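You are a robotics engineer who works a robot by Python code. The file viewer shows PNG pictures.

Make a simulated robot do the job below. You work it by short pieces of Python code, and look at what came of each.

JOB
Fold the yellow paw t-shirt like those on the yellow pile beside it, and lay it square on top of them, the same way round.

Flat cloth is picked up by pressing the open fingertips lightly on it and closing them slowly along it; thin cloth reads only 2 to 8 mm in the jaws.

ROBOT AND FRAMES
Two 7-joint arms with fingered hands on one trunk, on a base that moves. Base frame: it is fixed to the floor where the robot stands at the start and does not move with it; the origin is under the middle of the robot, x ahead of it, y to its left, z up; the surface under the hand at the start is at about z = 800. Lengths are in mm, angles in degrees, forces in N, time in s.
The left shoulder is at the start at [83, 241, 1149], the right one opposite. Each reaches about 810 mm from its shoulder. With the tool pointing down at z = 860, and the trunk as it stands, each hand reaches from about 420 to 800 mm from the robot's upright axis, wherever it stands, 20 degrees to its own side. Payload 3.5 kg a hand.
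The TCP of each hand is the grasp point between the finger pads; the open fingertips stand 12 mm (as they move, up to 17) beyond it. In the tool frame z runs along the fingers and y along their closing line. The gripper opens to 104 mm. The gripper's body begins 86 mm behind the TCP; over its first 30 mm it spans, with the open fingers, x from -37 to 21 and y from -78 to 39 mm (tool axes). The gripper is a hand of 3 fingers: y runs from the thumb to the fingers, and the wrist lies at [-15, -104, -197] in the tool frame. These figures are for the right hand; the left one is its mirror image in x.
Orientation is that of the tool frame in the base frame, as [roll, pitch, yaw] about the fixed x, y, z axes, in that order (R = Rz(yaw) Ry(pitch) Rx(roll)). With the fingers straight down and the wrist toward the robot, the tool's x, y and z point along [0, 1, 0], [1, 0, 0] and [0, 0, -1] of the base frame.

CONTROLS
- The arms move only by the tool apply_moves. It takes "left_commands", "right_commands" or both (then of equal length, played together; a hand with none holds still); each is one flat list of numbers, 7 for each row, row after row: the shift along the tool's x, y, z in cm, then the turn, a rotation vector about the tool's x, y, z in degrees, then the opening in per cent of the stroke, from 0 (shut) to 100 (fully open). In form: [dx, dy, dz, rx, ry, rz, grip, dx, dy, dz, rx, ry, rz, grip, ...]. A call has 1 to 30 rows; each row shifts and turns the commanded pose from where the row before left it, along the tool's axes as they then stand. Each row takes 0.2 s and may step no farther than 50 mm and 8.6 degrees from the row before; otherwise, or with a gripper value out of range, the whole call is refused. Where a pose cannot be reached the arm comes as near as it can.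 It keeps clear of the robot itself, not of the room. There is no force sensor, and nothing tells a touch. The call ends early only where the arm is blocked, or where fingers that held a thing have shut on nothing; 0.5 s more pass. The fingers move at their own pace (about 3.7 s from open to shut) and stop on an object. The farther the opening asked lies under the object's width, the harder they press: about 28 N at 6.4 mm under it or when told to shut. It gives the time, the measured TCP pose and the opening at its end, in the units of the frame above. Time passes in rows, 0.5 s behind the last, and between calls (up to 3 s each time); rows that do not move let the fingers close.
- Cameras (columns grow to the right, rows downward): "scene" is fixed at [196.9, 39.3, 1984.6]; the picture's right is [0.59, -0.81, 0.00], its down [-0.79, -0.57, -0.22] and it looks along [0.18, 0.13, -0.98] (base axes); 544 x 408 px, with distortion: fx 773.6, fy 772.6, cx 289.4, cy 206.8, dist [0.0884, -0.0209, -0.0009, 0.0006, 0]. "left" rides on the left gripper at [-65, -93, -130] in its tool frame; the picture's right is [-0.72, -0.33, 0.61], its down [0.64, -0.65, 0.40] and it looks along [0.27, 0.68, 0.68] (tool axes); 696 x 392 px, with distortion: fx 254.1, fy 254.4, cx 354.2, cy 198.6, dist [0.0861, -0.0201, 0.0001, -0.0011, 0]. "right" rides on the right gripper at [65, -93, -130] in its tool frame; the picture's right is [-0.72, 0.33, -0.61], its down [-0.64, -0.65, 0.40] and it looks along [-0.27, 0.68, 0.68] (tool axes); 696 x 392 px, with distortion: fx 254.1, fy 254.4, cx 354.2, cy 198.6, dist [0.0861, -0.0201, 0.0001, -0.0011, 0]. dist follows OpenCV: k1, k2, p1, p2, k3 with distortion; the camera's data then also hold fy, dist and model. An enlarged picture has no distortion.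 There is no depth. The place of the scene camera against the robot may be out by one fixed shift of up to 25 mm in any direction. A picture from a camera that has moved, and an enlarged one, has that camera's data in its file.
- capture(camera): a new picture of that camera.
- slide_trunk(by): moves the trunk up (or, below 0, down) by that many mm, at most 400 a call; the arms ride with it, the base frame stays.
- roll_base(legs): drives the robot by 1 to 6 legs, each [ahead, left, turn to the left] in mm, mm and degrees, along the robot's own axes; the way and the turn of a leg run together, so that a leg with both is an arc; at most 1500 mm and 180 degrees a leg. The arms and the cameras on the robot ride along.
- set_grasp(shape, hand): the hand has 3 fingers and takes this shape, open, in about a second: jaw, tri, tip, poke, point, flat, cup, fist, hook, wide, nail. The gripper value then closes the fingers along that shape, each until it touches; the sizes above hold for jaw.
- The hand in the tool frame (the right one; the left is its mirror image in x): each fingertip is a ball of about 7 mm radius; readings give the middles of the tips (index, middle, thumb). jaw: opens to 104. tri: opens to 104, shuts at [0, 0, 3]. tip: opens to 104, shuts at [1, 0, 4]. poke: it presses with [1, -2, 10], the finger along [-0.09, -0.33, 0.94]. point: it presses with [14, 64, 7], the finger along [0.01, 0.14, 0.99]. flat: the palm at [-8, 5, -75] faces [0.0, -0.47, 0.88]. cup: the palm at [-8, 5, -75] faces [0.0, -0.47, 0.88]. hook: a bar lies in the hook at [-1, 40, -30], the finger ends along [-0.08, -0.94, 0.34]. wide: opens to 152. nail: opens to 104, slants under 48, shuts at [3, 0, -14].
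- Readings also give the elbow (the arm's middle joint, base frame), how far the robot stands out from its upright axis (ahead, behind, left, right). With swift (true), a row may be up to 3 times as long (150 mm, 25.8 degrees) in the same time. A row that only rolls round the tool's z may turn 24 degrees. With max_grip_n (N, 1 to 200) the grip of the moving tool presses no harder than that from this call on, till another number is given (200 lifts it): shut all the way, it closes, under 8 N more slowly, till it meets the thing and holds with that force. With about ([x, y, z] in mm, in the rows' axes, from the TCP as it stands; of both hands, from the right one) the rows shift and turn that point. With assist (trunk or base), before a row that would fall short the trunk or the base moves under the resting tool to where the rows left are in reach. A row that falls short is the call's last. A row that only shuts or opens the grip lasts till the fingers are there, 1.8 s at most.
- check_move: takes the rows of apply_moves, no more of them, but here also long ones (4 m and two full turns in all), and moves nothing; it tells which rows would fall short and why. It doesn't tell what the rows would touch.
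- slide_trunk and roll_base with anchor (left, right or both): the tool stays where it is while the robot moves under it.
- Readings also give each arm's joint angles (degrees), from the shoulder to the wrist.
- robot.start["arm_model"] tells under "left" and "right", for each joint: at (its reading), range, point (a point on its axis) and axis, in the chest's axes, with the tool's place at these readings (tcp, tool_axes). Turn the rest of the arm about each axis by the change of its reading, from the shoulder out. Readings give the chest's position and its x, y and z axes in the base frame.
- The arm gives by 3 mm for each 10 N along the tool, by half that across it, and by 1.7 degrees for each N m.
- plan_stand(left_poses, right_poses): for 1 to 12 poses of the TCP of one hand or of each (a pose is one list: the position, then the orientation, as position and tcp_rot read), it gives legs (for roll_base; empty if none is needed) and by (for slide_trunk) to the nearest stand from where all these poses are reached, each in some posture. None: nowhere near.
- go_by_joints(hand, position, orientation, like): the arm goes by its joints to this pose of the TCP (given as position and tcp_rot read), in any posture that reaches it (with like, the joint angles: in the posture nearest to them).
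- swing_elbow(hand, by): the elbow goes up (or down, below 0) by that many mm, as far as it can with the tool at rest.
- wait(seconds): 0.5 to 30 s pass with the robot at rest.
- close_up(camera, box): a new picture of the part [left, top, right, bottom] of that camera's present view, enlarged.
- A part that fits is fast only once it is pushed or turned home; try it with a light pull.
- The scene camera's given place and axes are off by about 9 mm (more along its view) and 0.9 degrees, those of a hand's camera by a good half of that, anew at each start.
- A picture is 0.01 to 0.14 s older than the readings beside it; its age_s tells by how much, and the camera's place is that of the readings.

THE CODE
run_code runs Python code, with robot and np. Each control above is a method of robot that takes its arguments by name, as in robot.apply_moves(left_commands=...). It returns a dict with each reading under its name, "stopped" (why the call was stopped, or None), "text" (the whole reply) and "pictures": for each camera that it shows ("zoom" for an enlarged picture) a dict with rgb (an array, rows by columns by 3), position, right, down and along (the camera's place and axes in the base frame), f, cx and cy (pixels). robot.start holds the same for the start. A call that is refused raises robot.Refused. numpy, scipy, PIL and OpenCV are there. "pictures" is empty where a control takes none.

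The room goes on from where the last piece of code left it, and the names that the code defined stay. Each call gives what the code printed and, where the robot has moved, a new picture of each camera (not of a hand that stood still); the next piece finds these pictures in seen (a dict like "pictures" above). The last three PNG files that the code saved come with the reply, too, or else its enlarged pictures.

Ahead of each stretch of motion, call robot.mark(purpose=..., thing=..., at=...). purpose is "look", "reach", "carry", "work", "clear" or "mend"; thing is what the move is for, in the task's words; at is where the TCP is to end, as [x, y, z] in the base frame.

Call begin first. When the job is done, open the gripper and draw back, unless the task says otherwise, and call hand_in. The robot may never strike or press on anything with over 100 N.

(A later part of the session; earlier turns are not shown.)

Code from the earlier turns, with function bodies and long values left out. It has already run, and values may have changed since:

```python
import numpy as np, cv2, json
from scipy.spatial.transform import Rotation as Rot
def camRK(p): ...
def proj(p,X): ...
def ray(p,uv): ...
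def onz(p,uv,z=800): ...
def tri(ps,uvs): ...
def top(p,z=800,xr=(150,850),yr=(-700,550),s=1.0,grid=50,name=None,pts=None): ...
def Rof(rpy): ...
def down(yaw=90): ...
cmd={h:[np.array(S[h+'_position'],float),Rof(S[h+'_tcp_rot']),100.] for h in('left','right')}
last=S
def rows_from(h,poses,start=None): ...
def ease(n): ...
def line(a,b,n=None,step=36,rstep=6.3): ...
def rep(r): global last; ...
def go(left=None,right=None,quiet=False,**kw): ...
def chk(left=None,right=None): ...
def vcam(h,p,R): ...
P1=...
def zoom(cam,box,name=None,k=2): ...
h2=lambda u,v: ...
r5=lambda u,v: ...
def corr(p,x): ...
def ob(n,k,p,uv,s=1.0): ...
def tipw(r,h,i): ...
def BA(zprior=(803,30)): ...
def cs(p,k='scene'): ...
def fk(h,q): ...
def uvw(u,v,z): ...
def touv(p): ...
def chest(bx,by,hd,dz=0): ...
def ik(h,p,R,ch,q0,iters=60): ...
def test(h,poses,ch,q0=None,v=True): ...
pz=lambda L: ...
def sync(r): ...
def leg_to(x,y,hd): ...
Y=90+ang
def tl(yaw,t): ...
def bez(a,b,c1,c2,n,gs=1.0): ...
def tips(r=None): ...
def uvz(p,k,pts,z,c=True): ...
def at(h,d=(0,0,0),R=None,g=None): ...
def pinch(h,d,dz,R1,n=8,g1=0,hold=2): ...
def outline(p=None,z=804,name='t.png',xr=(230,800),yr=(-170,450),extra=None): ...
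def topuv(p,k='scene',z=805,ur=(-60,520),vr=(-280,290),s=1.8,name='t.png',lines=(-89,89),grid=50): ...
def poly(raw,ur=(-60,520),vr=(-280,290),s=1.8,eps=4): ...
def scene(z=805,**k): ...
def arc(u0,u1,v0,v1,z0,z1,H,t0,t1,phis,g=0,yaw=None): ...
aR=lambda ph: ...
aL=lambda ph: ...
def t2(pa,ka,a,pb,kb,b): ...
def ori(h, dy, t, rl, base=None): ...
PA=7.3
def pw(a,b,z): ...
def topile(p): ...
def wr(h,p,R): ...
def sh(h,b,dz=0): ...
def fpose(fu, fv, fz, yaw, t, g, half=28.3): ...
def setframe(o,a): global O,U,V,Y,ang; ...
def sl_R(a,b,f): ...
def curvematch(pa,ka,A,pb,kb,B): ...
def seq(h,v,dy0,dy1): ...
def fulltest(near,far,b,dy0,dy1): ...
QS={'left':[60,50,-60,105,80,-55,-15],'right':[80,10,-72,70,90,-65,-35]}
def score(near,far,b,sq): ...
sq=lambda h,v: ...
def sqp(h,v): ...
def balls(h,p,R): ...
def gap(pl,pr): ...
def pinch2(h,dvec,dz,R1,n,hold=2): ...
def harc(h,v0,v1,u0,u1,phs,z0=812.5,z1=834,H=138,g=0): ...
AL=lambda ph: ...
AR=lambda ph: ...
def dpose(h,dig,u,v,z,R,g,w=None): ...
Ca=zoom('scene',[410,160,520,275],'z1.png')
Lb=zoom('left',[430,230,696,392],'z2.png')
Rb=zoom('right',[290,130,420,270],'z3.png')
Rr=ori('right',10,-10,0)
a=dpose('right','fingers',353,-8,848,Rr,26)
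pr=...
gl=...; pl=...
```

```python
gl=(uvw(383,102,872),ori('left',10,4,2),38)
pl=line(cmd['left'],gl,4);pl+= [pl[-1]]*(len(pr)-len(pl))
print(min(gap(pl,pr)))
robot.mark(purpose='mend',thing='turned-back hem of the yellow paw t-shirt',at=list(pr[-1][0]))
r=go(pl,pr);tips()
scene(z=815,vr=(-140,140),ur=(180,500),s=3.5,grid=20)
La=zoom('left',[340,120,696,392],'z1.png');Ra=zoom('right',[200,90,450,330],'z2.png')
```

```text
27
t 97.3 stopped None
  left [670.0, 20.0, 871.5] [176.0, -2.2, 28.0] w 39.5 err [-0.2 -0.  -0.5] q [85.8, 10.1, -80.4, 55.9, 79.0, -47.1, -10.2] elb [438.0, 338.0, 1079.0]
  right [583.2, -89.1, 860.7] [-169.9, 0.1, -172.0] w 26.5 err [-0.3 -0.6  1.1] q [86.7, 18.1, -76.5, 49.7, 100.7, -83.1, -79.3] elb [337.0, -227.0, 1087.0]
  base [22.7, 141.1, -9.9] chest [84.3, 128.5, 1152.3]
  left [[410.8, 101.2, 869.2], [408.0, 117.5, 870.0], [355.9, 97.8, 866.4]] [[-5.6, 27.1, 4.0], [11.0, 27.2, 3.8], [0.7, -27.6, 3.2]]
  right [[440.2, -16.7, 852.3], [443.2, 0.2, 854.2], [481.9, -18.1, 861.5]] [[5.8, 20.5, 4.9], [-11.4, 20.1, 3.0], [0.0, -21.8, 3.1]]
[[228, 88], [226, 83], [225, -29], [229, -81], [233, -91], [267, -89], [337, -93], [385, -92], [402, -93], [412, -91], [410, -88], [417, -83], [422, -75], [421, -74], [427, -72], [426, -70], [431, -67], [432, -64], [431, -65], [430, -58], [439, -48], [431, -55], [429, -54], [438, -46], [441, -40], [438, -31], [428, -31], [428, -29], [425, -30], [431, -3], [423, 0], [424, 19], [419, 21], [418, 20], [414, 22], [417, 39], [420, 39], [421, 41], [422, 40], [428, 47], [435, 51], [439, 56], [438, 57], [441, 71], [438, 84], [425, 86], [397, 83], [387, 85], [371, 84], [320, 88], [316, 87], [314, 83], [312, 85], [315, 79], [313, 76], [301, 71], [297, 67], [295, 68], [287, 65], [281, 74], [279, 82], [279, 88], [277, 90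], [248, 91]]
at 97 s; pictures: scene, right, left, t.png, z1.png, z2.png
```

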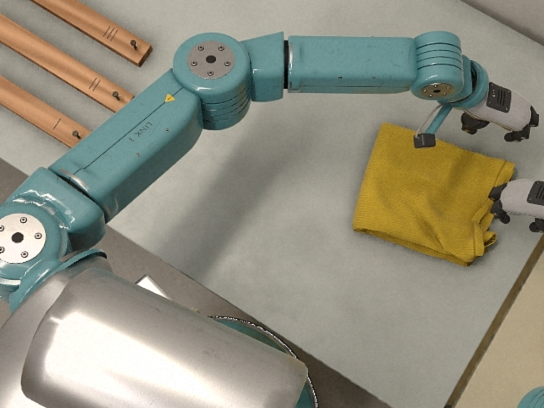

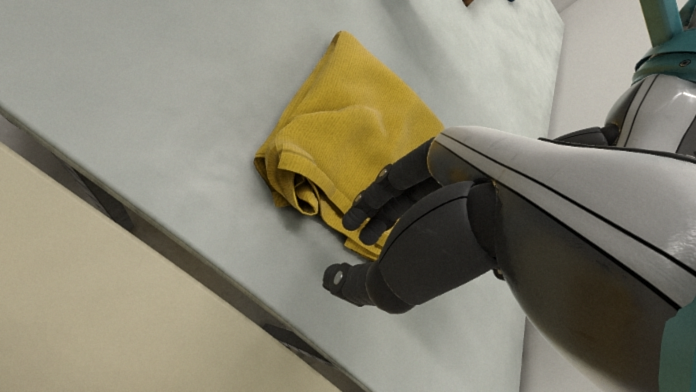

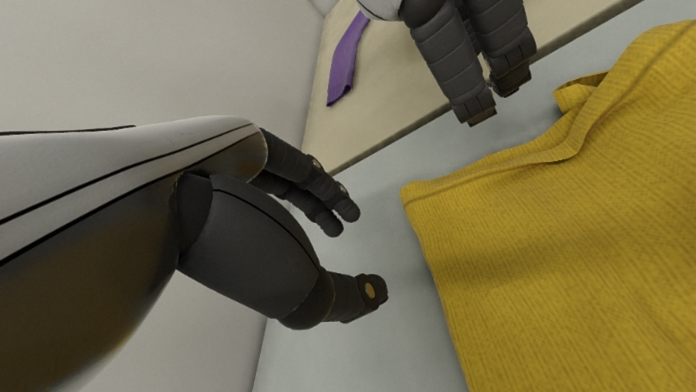

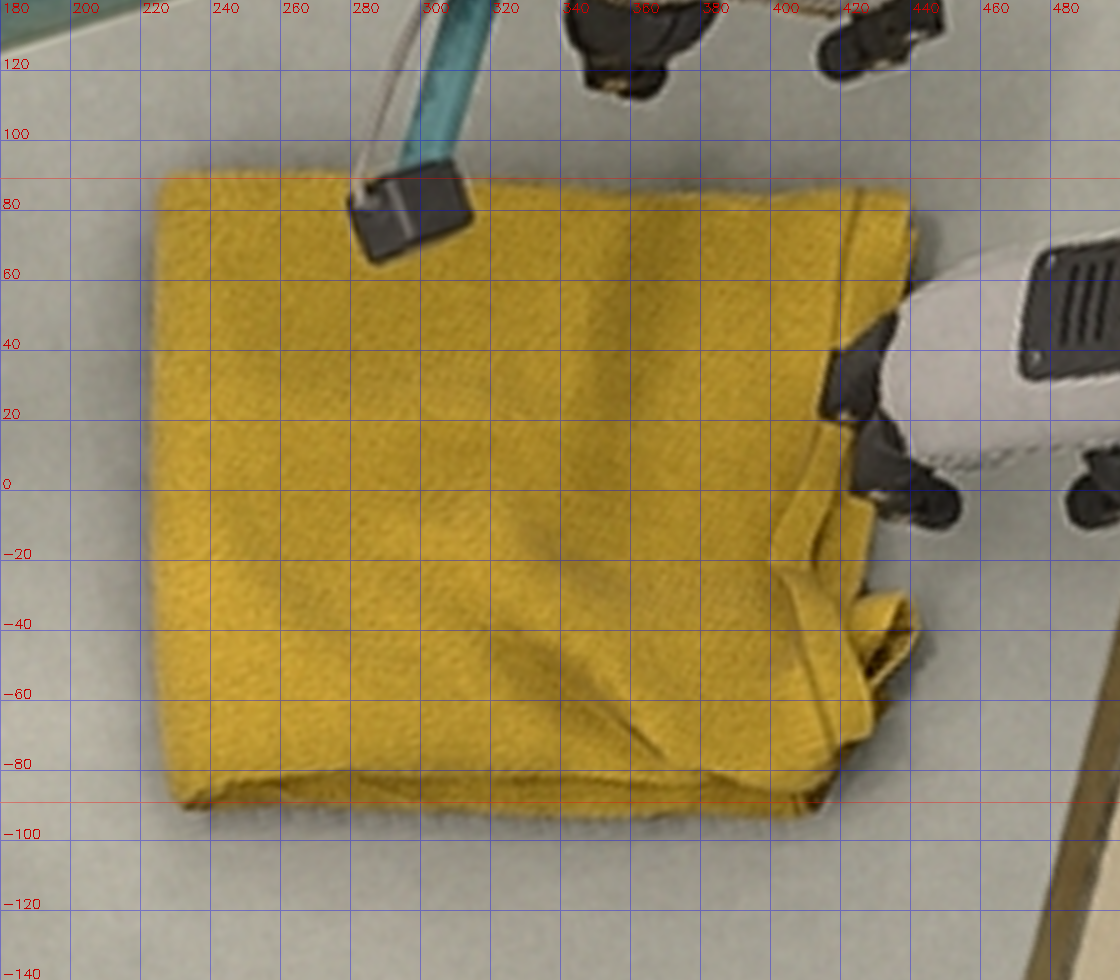

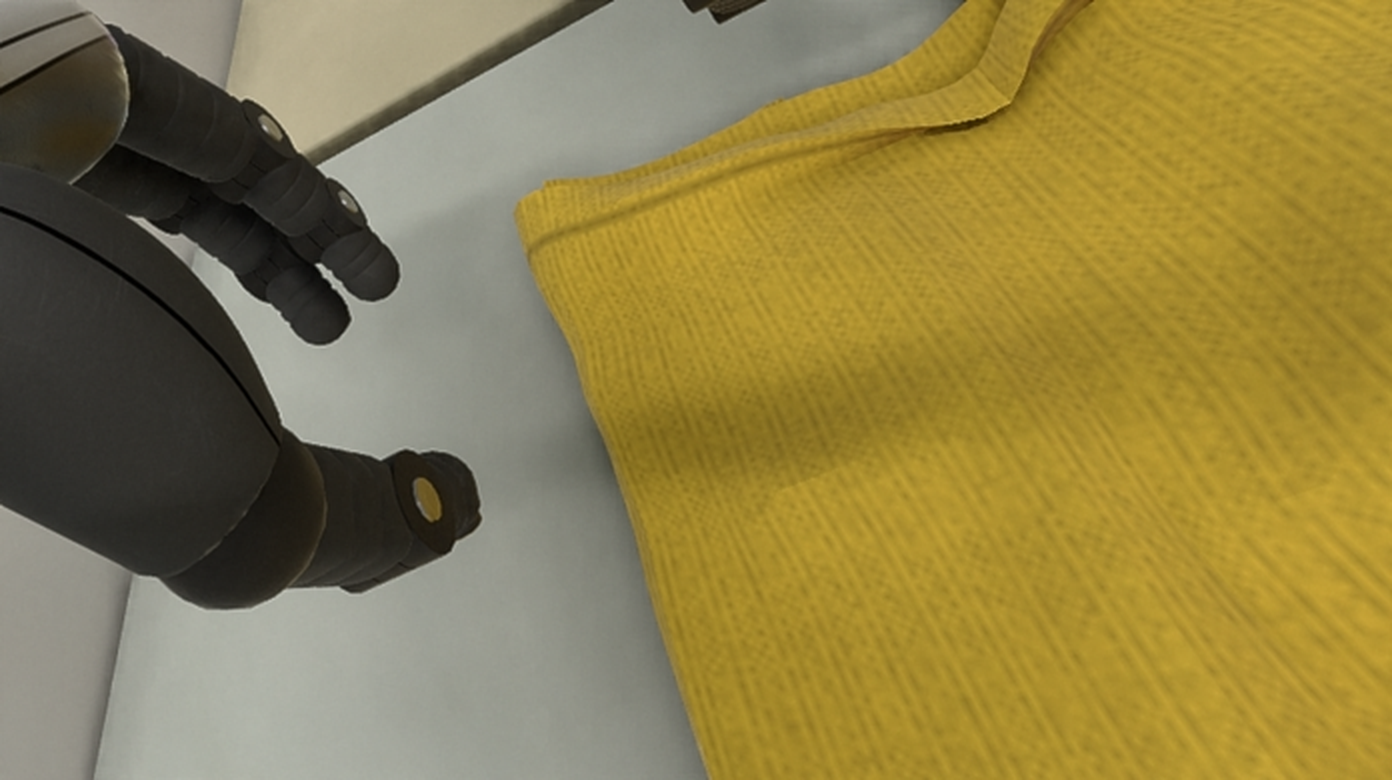

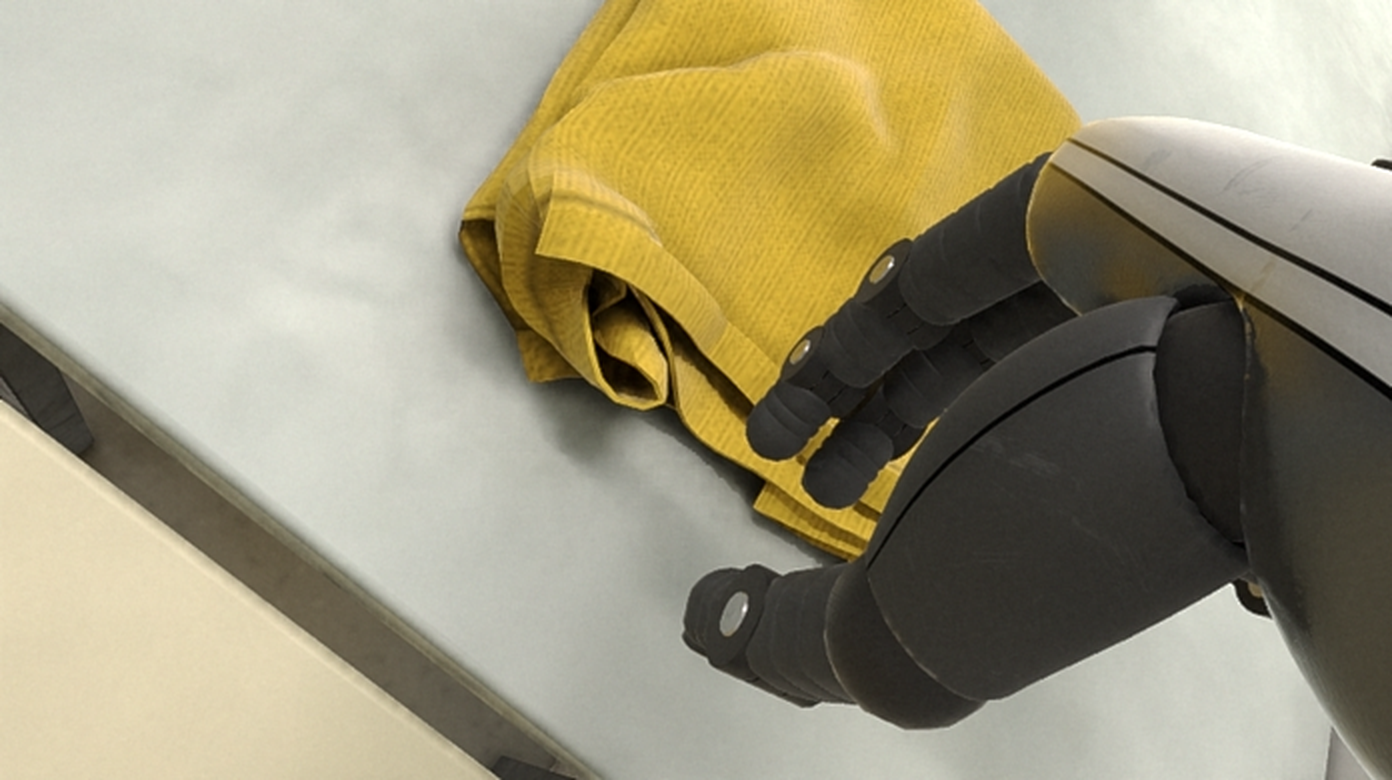

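```python
def lay(h,v):
    s=1 if h=='left' else -1
    return [(pw(-35,v,1075),ori(h,5,0,3,90+PA)),(pw(90,v,1000),ori(h,8,-5*s,5,90+PA)),(pw(200,v,888),ori(h,10,-14*s,5,90+PA)),(pw(245,v,890),ori(h,15,(9 if h=='left' else -9),5,90+PA))]
out=[]
for bx in(20,35):
  for by in(-60,-80):
    for hd in(-22,-26,-30,-34): out.append(score('right','left',(bx,by,hd),lay))
for x in sorted(out,key=lambda x:-x[0])[:8]: print(x)
b=(30,-75,-28);ch=chest(*b)
for h,v in(('right',-61),('left',61)): test(h,lay(h,v),ch,QS[h])
print('wall',onz(cs(P1,'right'),[(324,34),(400,160),(415,195)],803).round().tolist())
print('table2 front',onz(cs(P1,'right'),[(333,390),(380,330)],803).round().tolist())
```

```text
(-23, 'right', (35, -80, -30), {'right': [21, 29, 12, 28], 'left': [36, 43, -23, 22]})
(-23, 'right', (35, -80, -34), {'right': [15, 27, -23, 19], 'left': [36, 42, 11, 30]})
(-38, 'right', (20, -60, -34), {'right': [13, 24, -38, -22], 'left': [36, 42, -35, 22]})
(-39, 'right', (20, -80, -30), {'right': [18, 28, -18, 26], 'left': [36, 43, -39, 18]})
(-46, 'right', (35, -80, -26), {'right': [27, 30, 22, 30], 'left': [37, 41, -46, 5]})
(-47, 'right', (35, -60, -30), {'right': [23, 27, -13, 26], 'left': [37, 43, -47, 12]})
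(-50, 'right', (20, -60, -30), {'right': [20, 26, -28, -3], 'left': [37, 43, -50, -18]})
(-52, 'right', (35, -60, -26), {'right': [29, 29, 19, 28], 'left': [37, 37, -52, -18]})
    right [ 475. -202. 1075.] [103.   1. -69.  68. 113. -85. -51.] 0.0 24 elb [ 261. -446. 1177.]
    right [ 491. -326. 1000.] [ 92.  15. -66.  66. 111. -86. -68.] 0.0 29 elb [ 224. -508. 1117.]
    right [ 505. -435.  888.] [  86.    4.  -50.   14.   99.  -98. -109.] 0.0 12 elb [ 249. -463. 1096.]
    right [ 511. -480.  890.] [ 88.  15. -68.  42.  96. -87. -87.] 0.0 28 elb [ 221. -507. 1097.]
    left [ 596. -187. 1075.] [102.  45. -69.  97.  90. -75.   1.] 0.0 40 elb [ 507.  165. 1166.]
    left [ 612. -311. 1000.] [ 98.  21. -76.  73.  77. -71.   3.] 0.0 44 elb [ 507.   35. 1148.]
    left [ 626. -420.  888.] [ 93. -20. -77.   4.  77. -63. -22.] 47.6 2 elb [ 390. -143. 1124.]
    left [ 632. -464.  890.] [ 88. -12. -72.  21.  69. -40. -11.] 0.0 11 elb [ 421. -112. 1098.]
wall [[918.0, -704.0, 803.0], [534.0, -732.0, 803.0], [436.0, -712.0, 803.0]]
table2 front [[270.0, -311.0, 803.0], [275.0, -419.0, 803.0]]
at 97 s; pictures: none, as the robot has not moved
```

```python
def lay(h,v):
    s=1 if h=='left' else -1
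    return [(pw(-35,v,1075),ori(h,5,0,3,90+PA)),(pw(90,v,1000),ori(h,8,-2*s,5,90+PA)),(pw(200,v,888),ori(h,12,-3*s,7,90+PA)),(pw(240,v,890),ori(h,15,10*s,7,90+PA))]
out=[]
for bx in(25,35):
  for by in(-60,-80):
    for hd in(-24,-28,-32): out.append(score('right','left',(bx,by,hd),lay))
for x in sorted(out,key=lambda x:-x[0])[:6]: print(x)
RL=ori('left',0,11,0);RR=ori('right',0,-9,0)
gl=dpose('left','thumb',211,60,836,RL,33);gr=dpose('right','fingers',211,-60,835,RR,33)
gl2=dpose('left','thumb',211,60,809,RL,33);gr2=dpose('right','fingers',211,-60,808,RR,33)
pl=bez(cmd['left'],gl,uvw(330,95,885),uvw(240,62,885),9)
pr=bez(cmd['right'],gr,uvw(410,-45,895),uvw(245,-62,895),9)
up=lambda g,h,v:[(uvw(245,v,900),ori(h,0,0,0),0),(uvw(225,v+25,1080),ori(h,3,0,2,Y+6),0)]
print(gap(pl+[gl2],pr+[gr2]));r=chk(pl+[gl2]+up(gl2,'left',60),pr+[gr2]+up(gr2,'right',-60))
```

```text
(20, 'right', (35, -60, -32), {'right': [20, 27, 26, 29], 'left': [36, 45, 22, 22]})
(18, 'right', (25, -60, -32), {'right': [18, 26, 19, 24], 'left': [36, 45, 20, 21]})
(18, 'right', (35, -80, -28), {'right': [24, 30, 30, 32], 'left': [37, 45, 18, 19]})
(18, 'right', (35, -80, -32), {'right': [18, 29, 28, 31], 'left': [36, 45, 28, 28]})
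(16, 'right', (25, -80, -32), {'right': [16, 28, 27, 29], 'left': [36, 45, 27, 27]})
(15, 'right', (25, -80, -28), {'right': [23, 29, 30, 32], 'left': [37, 45, 15, 17]})
[75, 78, 78, 77, 73, 69, 65, 61, 60, 60]
every row is in reach
left fingertips at the last pose, as now bent (base frame): [[612.0, 138.0, 1076.0], [628.0, 146.0, 1076.0], [593.0, 190.0, 1077.0]]
right fingertips at the last pose, as now bent (base frame): [[478.0, 145.0, 1076.0], [494.0, 151.0, 1077.0], [499.0, 109.0, 1077.0]]
at 97 s; pictures: scene
```

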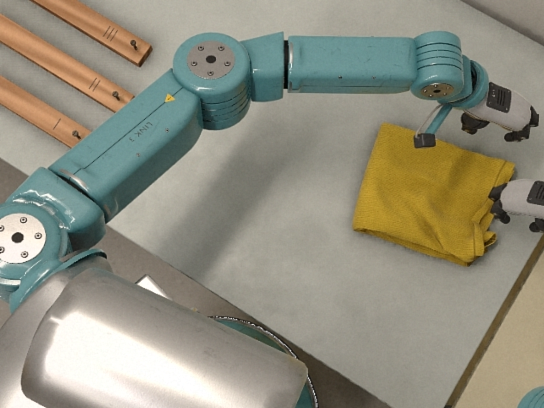

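```python
robot.mark(purpose='reach',thing='closed fold of the folded yellow paw t-shirt',at=list(gr[0]))
r=go(pl,pr);tips()
Ca=scene(z=815,vr=(-140,140),ur=(180,500),s=3.5,grid=20)
La=zoom('left',[300,110,620,350],'z1.png');Ra=zoom('right',[190,130,450,392],'z2.png')
```

```text
t 99.6 stopped None
  left [585.0, 149.7, 843.9] [168.9, -0.2, 17.8] w 35.5 err [0.4 0.8 0.1] q [74.2, 43.4, -78.0, 93.7, 86.7, -38.8, -21.4] elb [389.1, 510.0, 1051.0]
  right [467.4, 111.0, 843.1] [-171.0, 0.0, -162.2] w 33.4 err [-0.6 -0.2  0.3] q [82.7, 9.8, -84.1, 81.3, 93.8, -71.4, -50.3] elb [345.0, -183.0, 1062.0]
  base [22.7, 141.1, -9.9] chest [84.1, 128.5, 1152.7]
  left [[257.7, 54.7, 844.7], [257.3, 71.8, 844.1], [208.2, 60.7, 835.5]] [[-5.9, 23.9, 3.9], [11.2, 23.4, 4.4], [0.0, -26.4, 3.4]]
  right [[210.7, -68.7, 835.4], [210.9, -52.4, 835.2], [259.6, -61.9, 844.1]] [[5.5, 24.5, 3.9], [-10.8, 24.3, 4.1], [-1.3, -25.2, 3.0]]
[[359, 84], [373, 71], [382, 59], [387, 47], [389, 33], [402, 24], [425, -1], [430, -4], [432, 4], [437, 9], [438, 40], [439, 45], [438, 57], [439, 56], [441, 72], [438, 76], [439, 83], [426, 86], [400, 83]]
at 100 s; pictures: scene, right, left, t.png, z1.png, z2.png
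```

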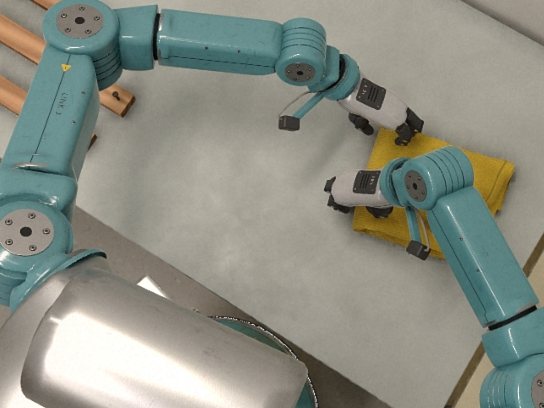

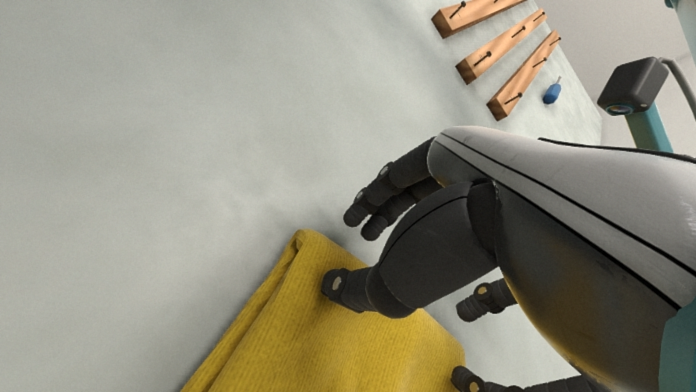

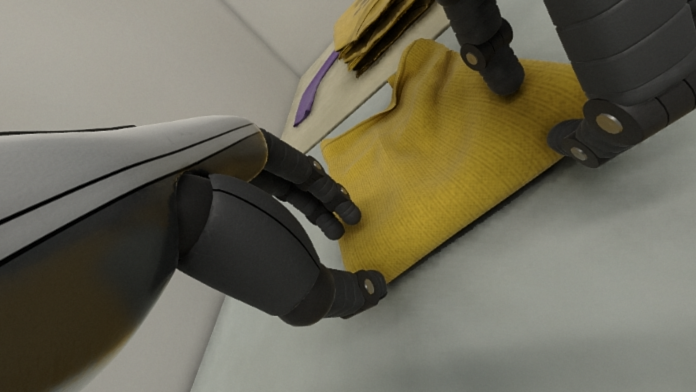

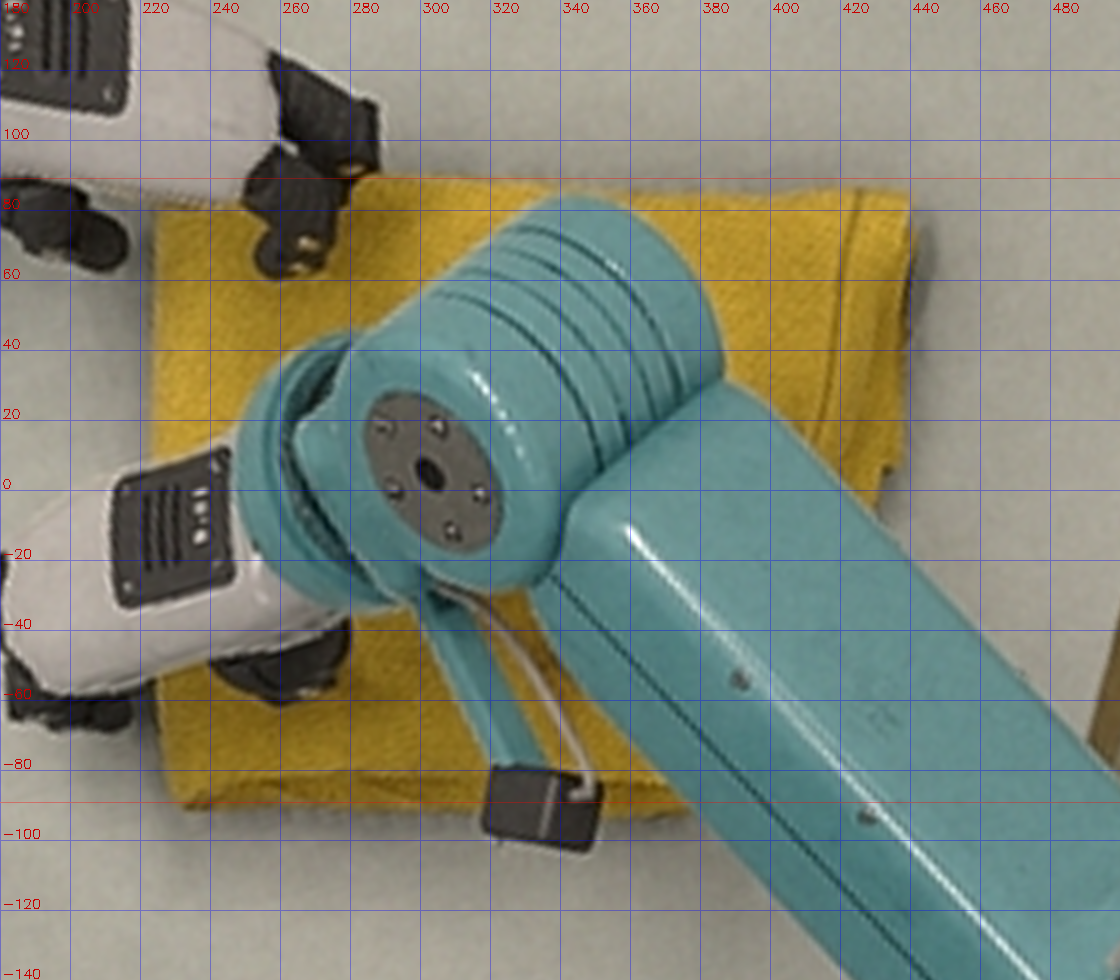

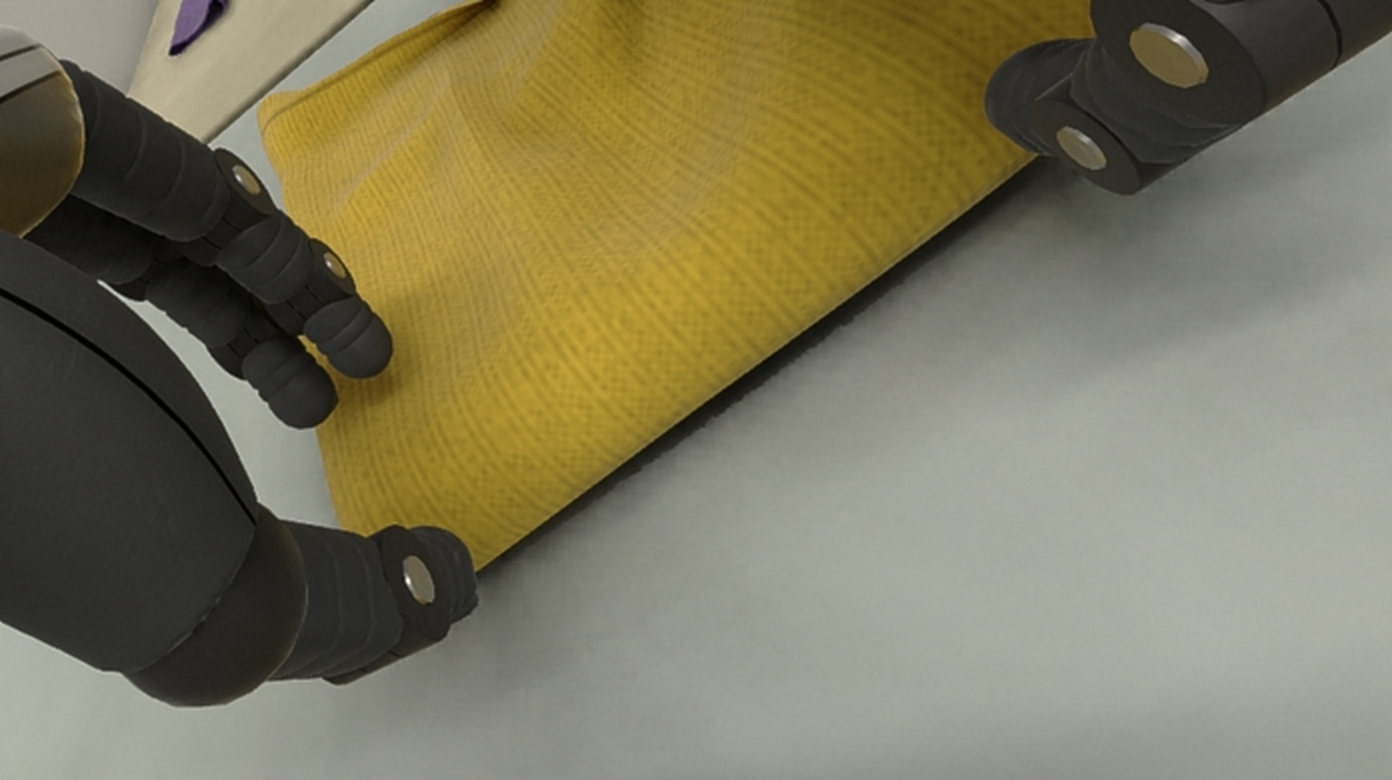

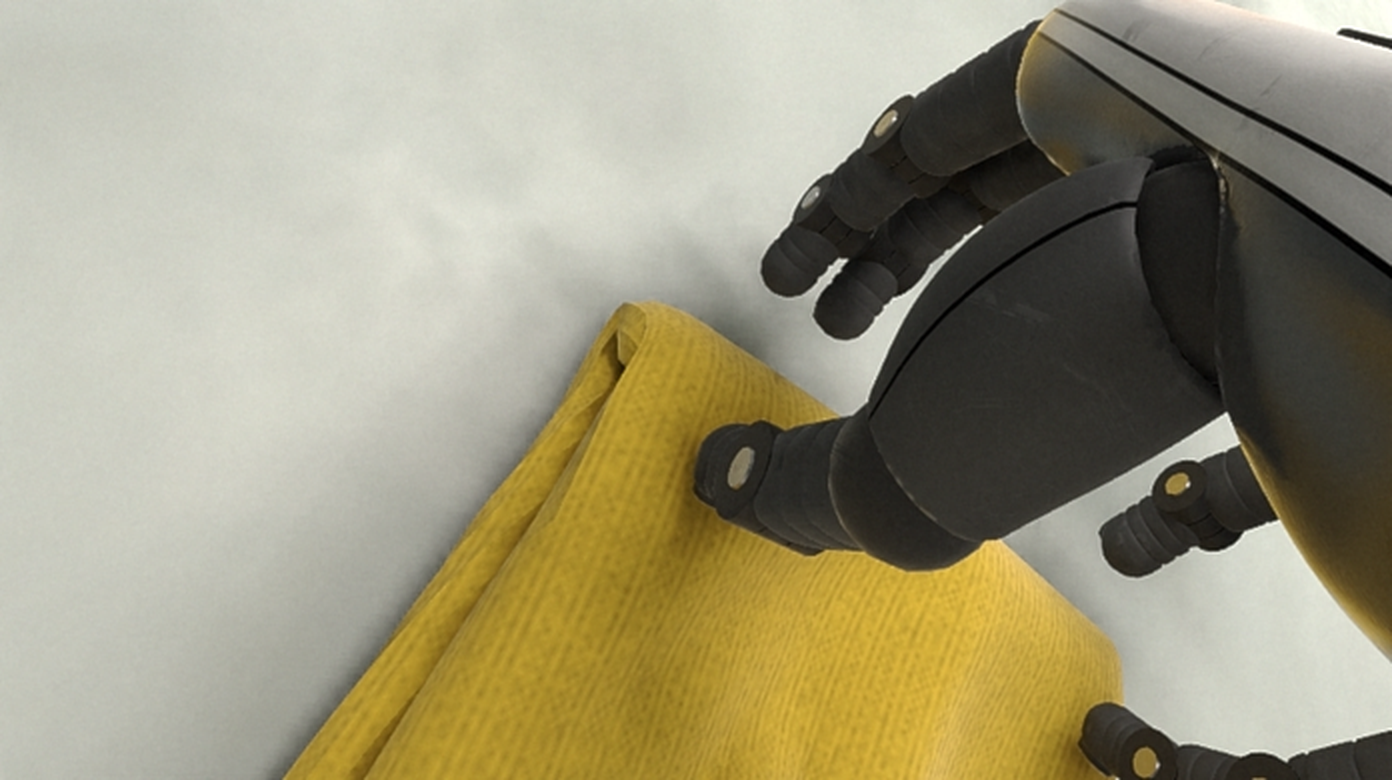

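```python
gl2=dpose('left','thumb',212,60,808.5,RL,33);gr2=dpose('right','fingers',211.5,-60,807.5,RR,33)
r=go(line(cmd['left'],gl2,4),line(cmd['right'],gr2,4));tips()
La=zoom('left',[300,110,620,350],'z1.png');Ra=zoom('right',[190,130,450,392],'z2.png')
```

```text
t 101.2 stopped None
  left [584.3, 148.3, 817.2] [169.0, -0.2, 17.8] w 35.5 err [-0.6  0.4  0.9] q [72.4, 42.2, -79.9, 91.1, 87.0, -35.8, -23.9] elb [388.0, 505.0, 1041.0]
  right [467.8, 110.4, 816.0] [-170.8, 0.1, -162.2] w 34.6 err [-0.4 -0.4  0.7] q [80.9, 9.4, -86.3, 79.2, 93.0, -68.8, -52.4] elb [342.0, -180.0, 1051.0]
  base [22.7, 141.1, -9.9] chest [84.1, 128.5, 1152.4]
  left [[258.8, 53.6, 817.9], [258.4, 70.7, 817.4], [210.8, 59.4, 808.9]] [[-5.9, 23.9, 3.9], [11.2, 23.4, 4.4], [-0.2, -24.9, 3.6]]
  right [[211.4, -68.4, 808.2], [211.6, -52.1, 808.1], [260.2, -62.4, 816.2]] [[5.5, 24.5, 3.9], [-10.8, 24.3, 4.1], [-0.6, -25.0, 3.8]]
at 102 s; pictures: scene, right, left, z1.png, z2.png
```

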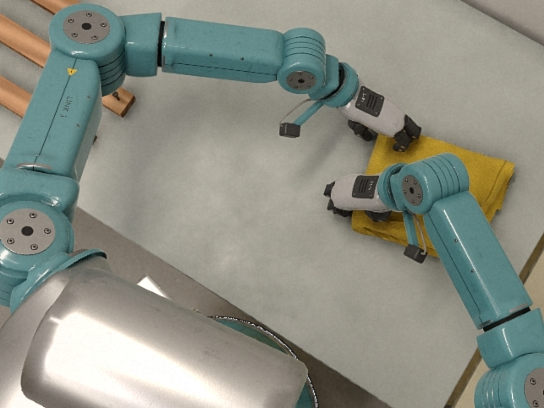

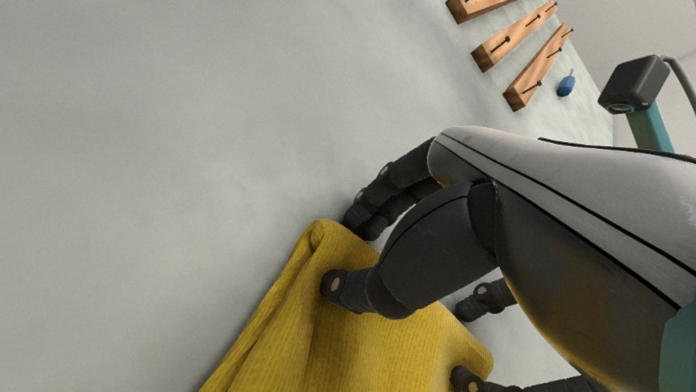

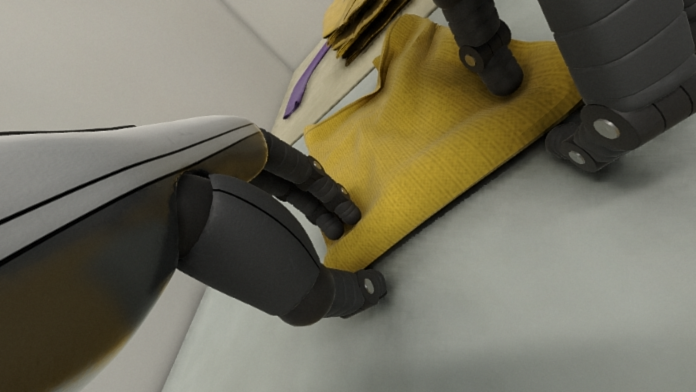

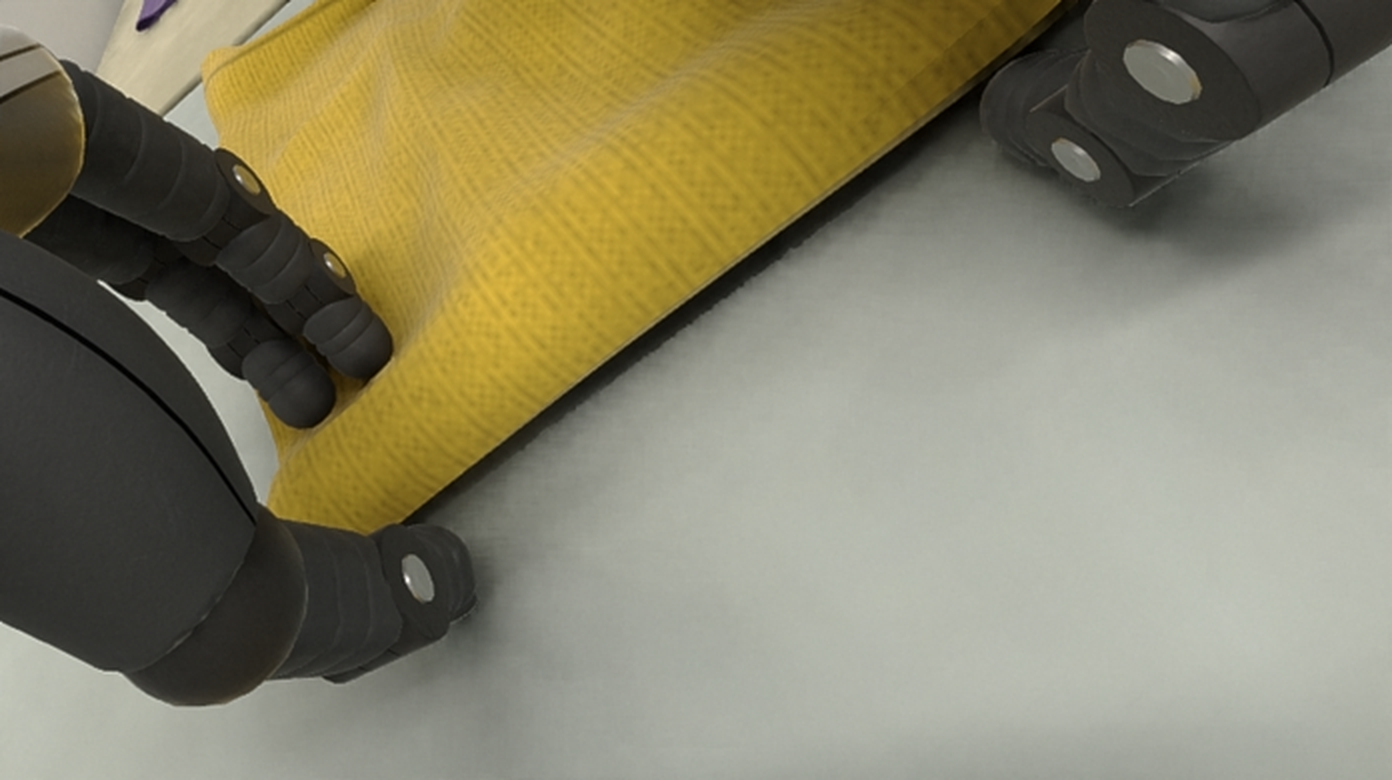

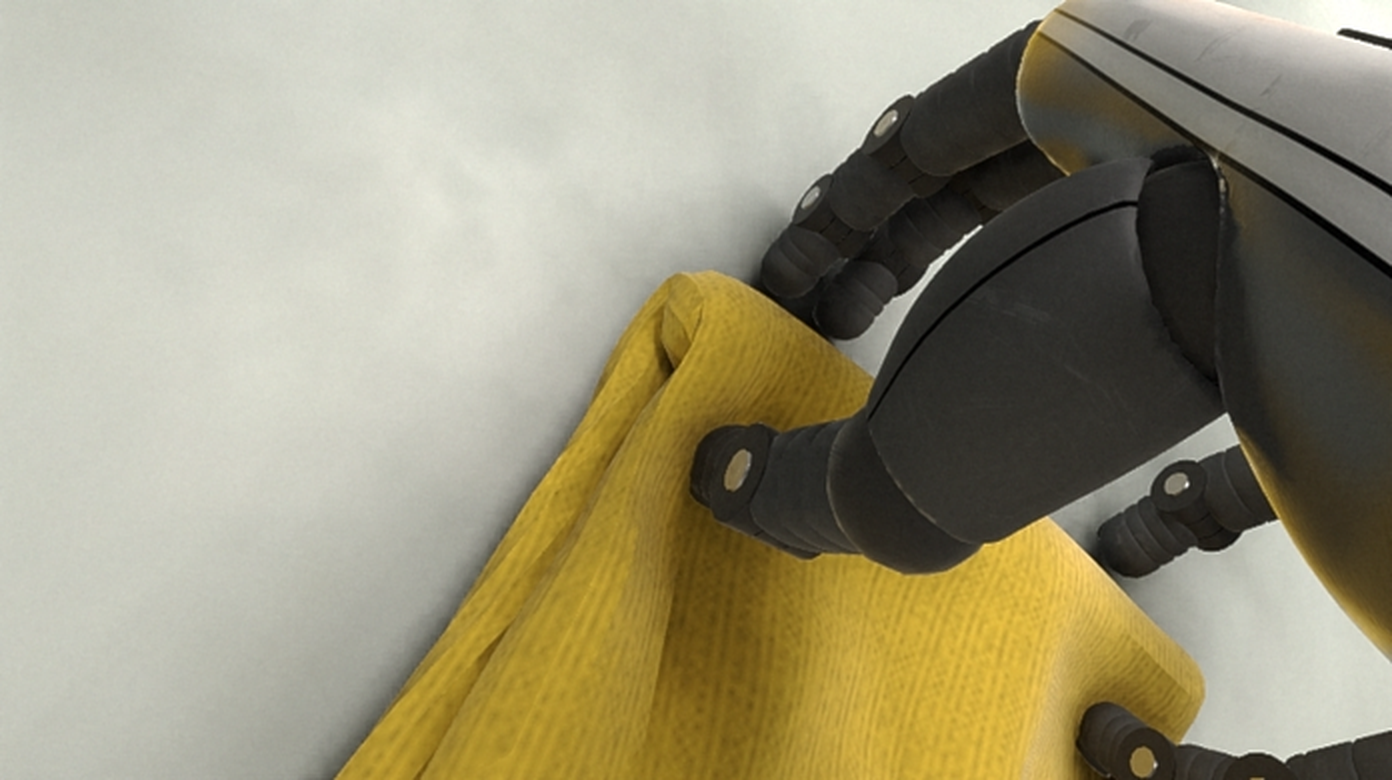

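```python
def closeon(h,inner,u,v,z,t0,t1,g0,w0,w1,n=7):
    out=[]
    for i in range(1,n+1):
        g=g0*(1-i/n);w=max(w1,g*1.04);f=(w0-w)/(w0-w1)
        p,R,_=dpose(h,inner,u,v,z,ori(h,0,t0+(t1-t0)*f,0),g,w);out.append((p,R,g))
    return out+[out[-1]]*2
pl=closeon('left','fingers',258.3,62.5,816.3,11,16,33,34.3,10)
pr=closeon('right','thumb',259,-62.4,816,-9,-14,33,34.3,10)
print([ (touv(p)[0].round(1).tolist(),round(p[2],1)) for p,R,g in pl[:7]],[ (touv(p)[0].round(1).tolist(),round(p[2],1)) for p,R,g in pr[:7]])
r=chk(pl,pr)
if 'every row' in r['text']:
    robot.mark(purpose='reach',thing='closed fold of the folded yellow paw t-shirt',at=list(pr[-1][0]))
    r=go(pl,pr,max_grip_n=12);tips()
    La=zoom('left',[300,110,620,350],'z1.png');Ra=zoom('right',[190,130,450,392],'z2.png')
```

```text
[([236.2, 60.0], np.float64(815.8)), ([238.6, 60.0], np.float64(816.0)), ([241.0, 60.0], np.float64(816.2)), ([243.4, 60.0], np.float64(816.5)), ([245.6, 60.0], np.float64(816.9)), ([245.6, 60.0], np.float64(816.9)), ([245.6, 60.0], np.float64(816.9))] [([237.1, -62.4], np.float64(815.4)), ([239.5, -62.4], np.float64(815.5)), ([241.9, -62.4], np.float64(815.6)), ([244.3, -62.4], np.float64(815.9)), ([246.6, -62.4], np.float64(816.2)), ([246.6, -62.4], np.float64(816.2)), ([246.6, -62.4], np.float64(816.2))]
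every row is in reach
left fingertips at the last pose, as now bent (base frame): [[590.0, 113.0, 819.0], [606.0, 119.0, 819.0], [581.0, 160.0, 807.0]]
right fingertips at the last pose, as now bent (base frame): [[459.0, 119.0, 807.0], [475.0, 124.0, 807.0], [479.0, 75.0, 819.0]]
t 104.4 stopped None
  left [587.9, 138.1, 817.6] [164.2, 0.0, 17.9] w 10.7 err [-0.2  0.2  0.7] q [69.5, 41.8, -77.7, 90.0, 90.6, -31.8, -29.2] elb [384.0, 505.0, 1030.0]
  right [471.6, 99.7, 817.0] [-166.1, 0.0, -162.2] w 11.5 err [-0.3  0.2  0.8] q [82.7, 8.8, -88.0, 79.5, 90.8, -70.7, -50.0] elb [346.0, -178.0, 1060.0]
  base [22.7, 141.1, -9.9] chest [84.0, 128.5, 1152.4]
  left [[256.5, 53.0, 817.8], [258.4, 70.6, 817.3], [236.9, 58.3, 813.2]] [[-6.8, 10.7, 2.8], [10.8, 12.4, 3.8], [-1.5, -9.4, 1.9]]
  right [[237.6, -68.4, 811.9], [237.1, -51.1, 811.9], [257.8, -63.4, 817.6]] [[5.8, 9.7, 2.9], [-11.5, 10.2, 2.7], [0.7, -11.3, 2.2]]
at 106 s; pictures: scene, right, left, z1.png, z2.png
```

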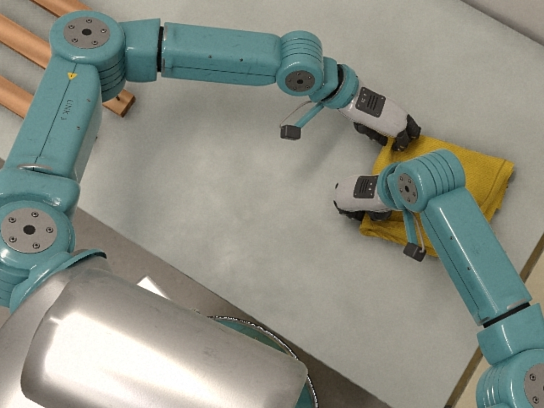

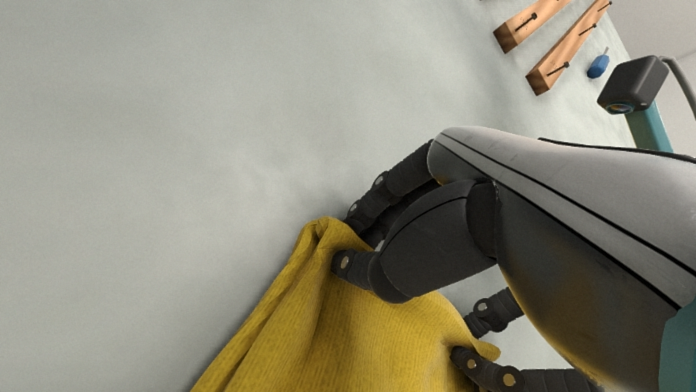

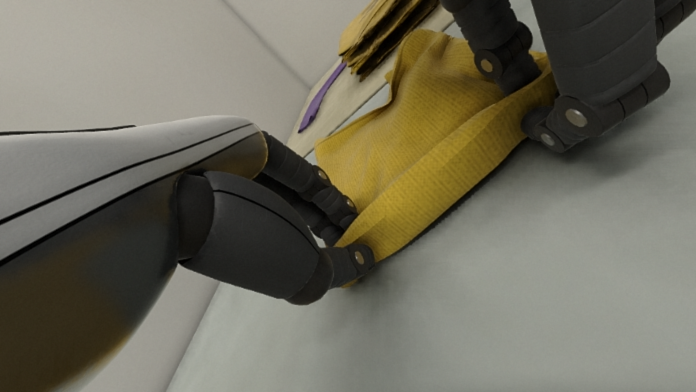

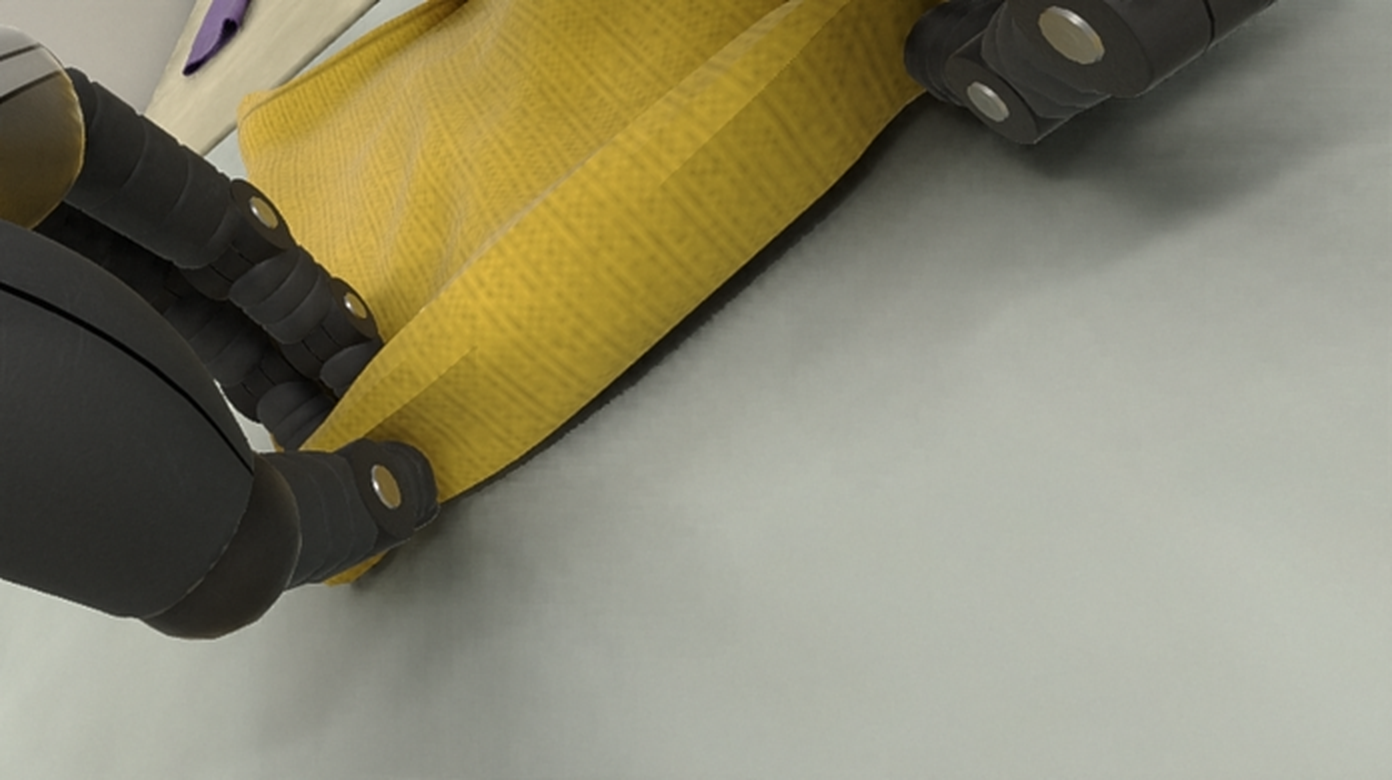

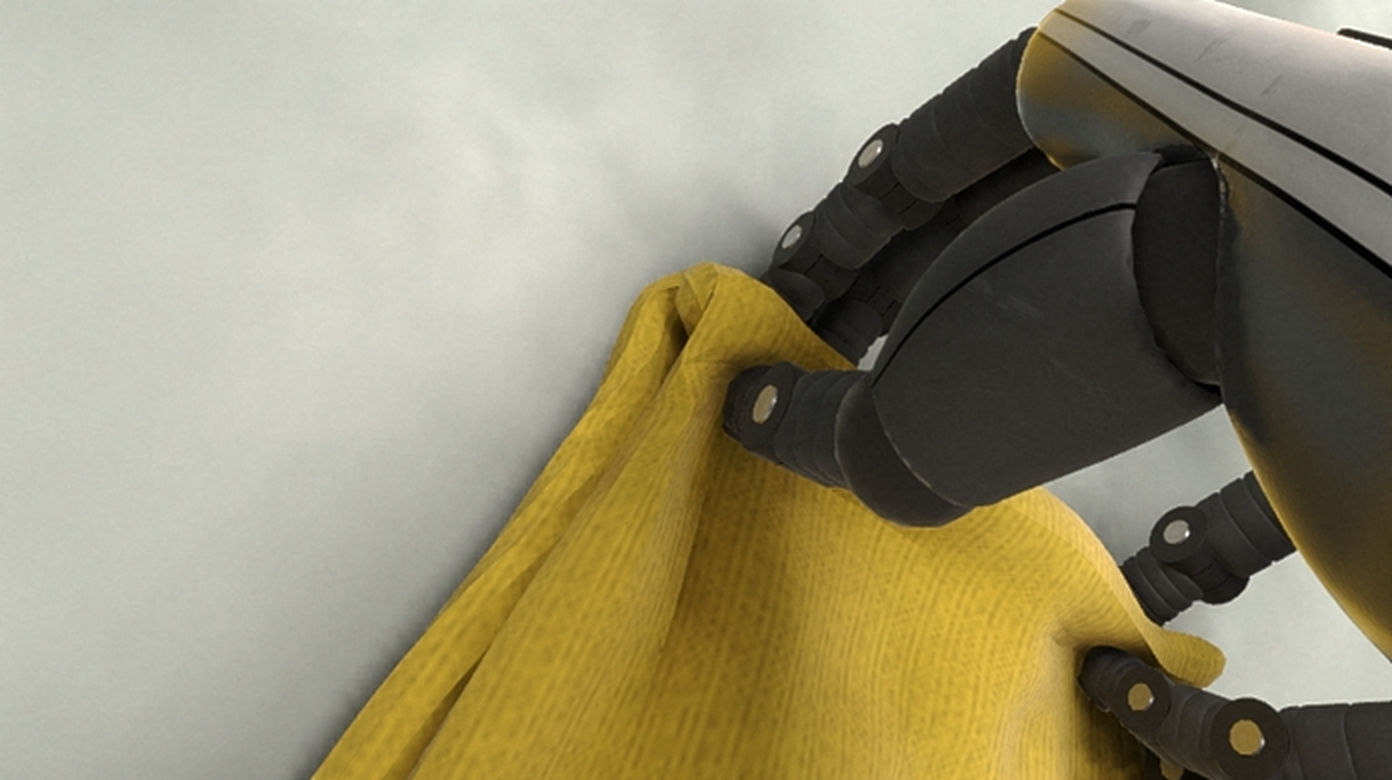

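```python
S3=(32,-72,-29)
b0=last['robot x, y, heading'];dth=S3[2]-b0[2]
def preride(p,R):
    Q=Rot.from_euler('z',-dth,degrees=True)
    return Q.apply(p-np.r_[S3[0],S3[1],0])+np.r_[b0[0],b0[1],0],Q*R
tl_=preride(pw(-28,61.5,1078),ori('left',4,0,2,90+PA));tr_=preride(pw(-28,-61.5,1078),ori('right',4,0,2,90+PA))
print(tl_[0],tr_[0])
pl=bez(cmd['left'],(*tl_,0),cmd['left'][0]+[0,0,90],tl_[0]-[0,15,80],13)
pr=bez(cmd['right'],(*tr_,0),cmd['right'][0]+[0,0,90],tr_[0]-[0,15,80],13)
print([round(np.linalg.norm(a[0]-b[0]),1) for a,b in zip(pl,pr)],gap(pl,pr))
r=chk(pl,pr)
if 'every row' in r['text']:
    robot.mark(purpose='carry',thing='folded yellow paw t-shirt',at=list(pw(198,-61,888)))
    r=go(pl,pr);tips()
    La=zoom('left',[330,150,696,392],'z1.png');Ra=zoom('right',[150,160,480,392],'z2.png')
```

```text
[ 596.74374575  211.39470628 1078.        ] [ 486.57119924  156.70457924 1078.        ]
[np.float64(122.4), np.float64(122.4), np.float64(122.4), np.float64(122.4), np.float64(122.4), np.float64(122.4), np.float64(122.5), np.float64(122.5), np.float64(122.7), np.float64(122.8), np.float64(122.9), np.float64(123.0), np.float64(123.0)] [60, 59, 58, 57, 56, 56, 55, 54, 53, 53, 52, 51, 50]
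every row is in reach
left fingertips at the last pose, as now bent (base frame): [[597.0, 199.0, 1075.0], [612.0, 207.0, 1074.0], [591.0, 219.0, 1077.0]]
right fingertips at the last pose, as now bent (base frame): [[477.0, 163.0, 1075.0], [493.0, 170.0, 1076.0], [490.0, 146.0, 1076.0]]
t 108.5 stopped None
  left [596.8, 211.4, 1078.3] [179.9, -2.0, 30.1] w 10.3 err [0.1 0.  0.3] q [104.3, 46.1, -72.0, 96.2, 93.1, -73.5, 0.6] elb [401.0, 520.0, 1175.0]
  right [485.7, 156.4, 1078.6] [-179.9, 1.8, -157.5] w 11.1 err [-0.9 -0.3  0.6] q [103.0, -0.1, -67.4, 66.1, 112.4, -88.4, -51.9] elb [364.0, -135.0, 1176.0]
  base [22.7, 141.0, -9.9] chest [84.3, 128.5, 1152.6]
  left [[189.9, 87.9, 1075.1], [186.6, 104.5, 1076.2], [169.8, 88.0, 1077.3]] [[-5.4, 10.7, 3.0], [11.6, 11.0, 2.5], [-0.9, -8.9, 1.0]]
  right [[187.5, -38.3, 1075.5], [185.6, -21.1, 1076.2], [206.7, -30.8, 1076.5]] [[5.8, 9.7, 2.9], [-11.5, 10.2, 2.7], [-0.2, -10.1, 2.1]]
at 110 s; pictures: scene, right, left, z1.png, z2.png
```

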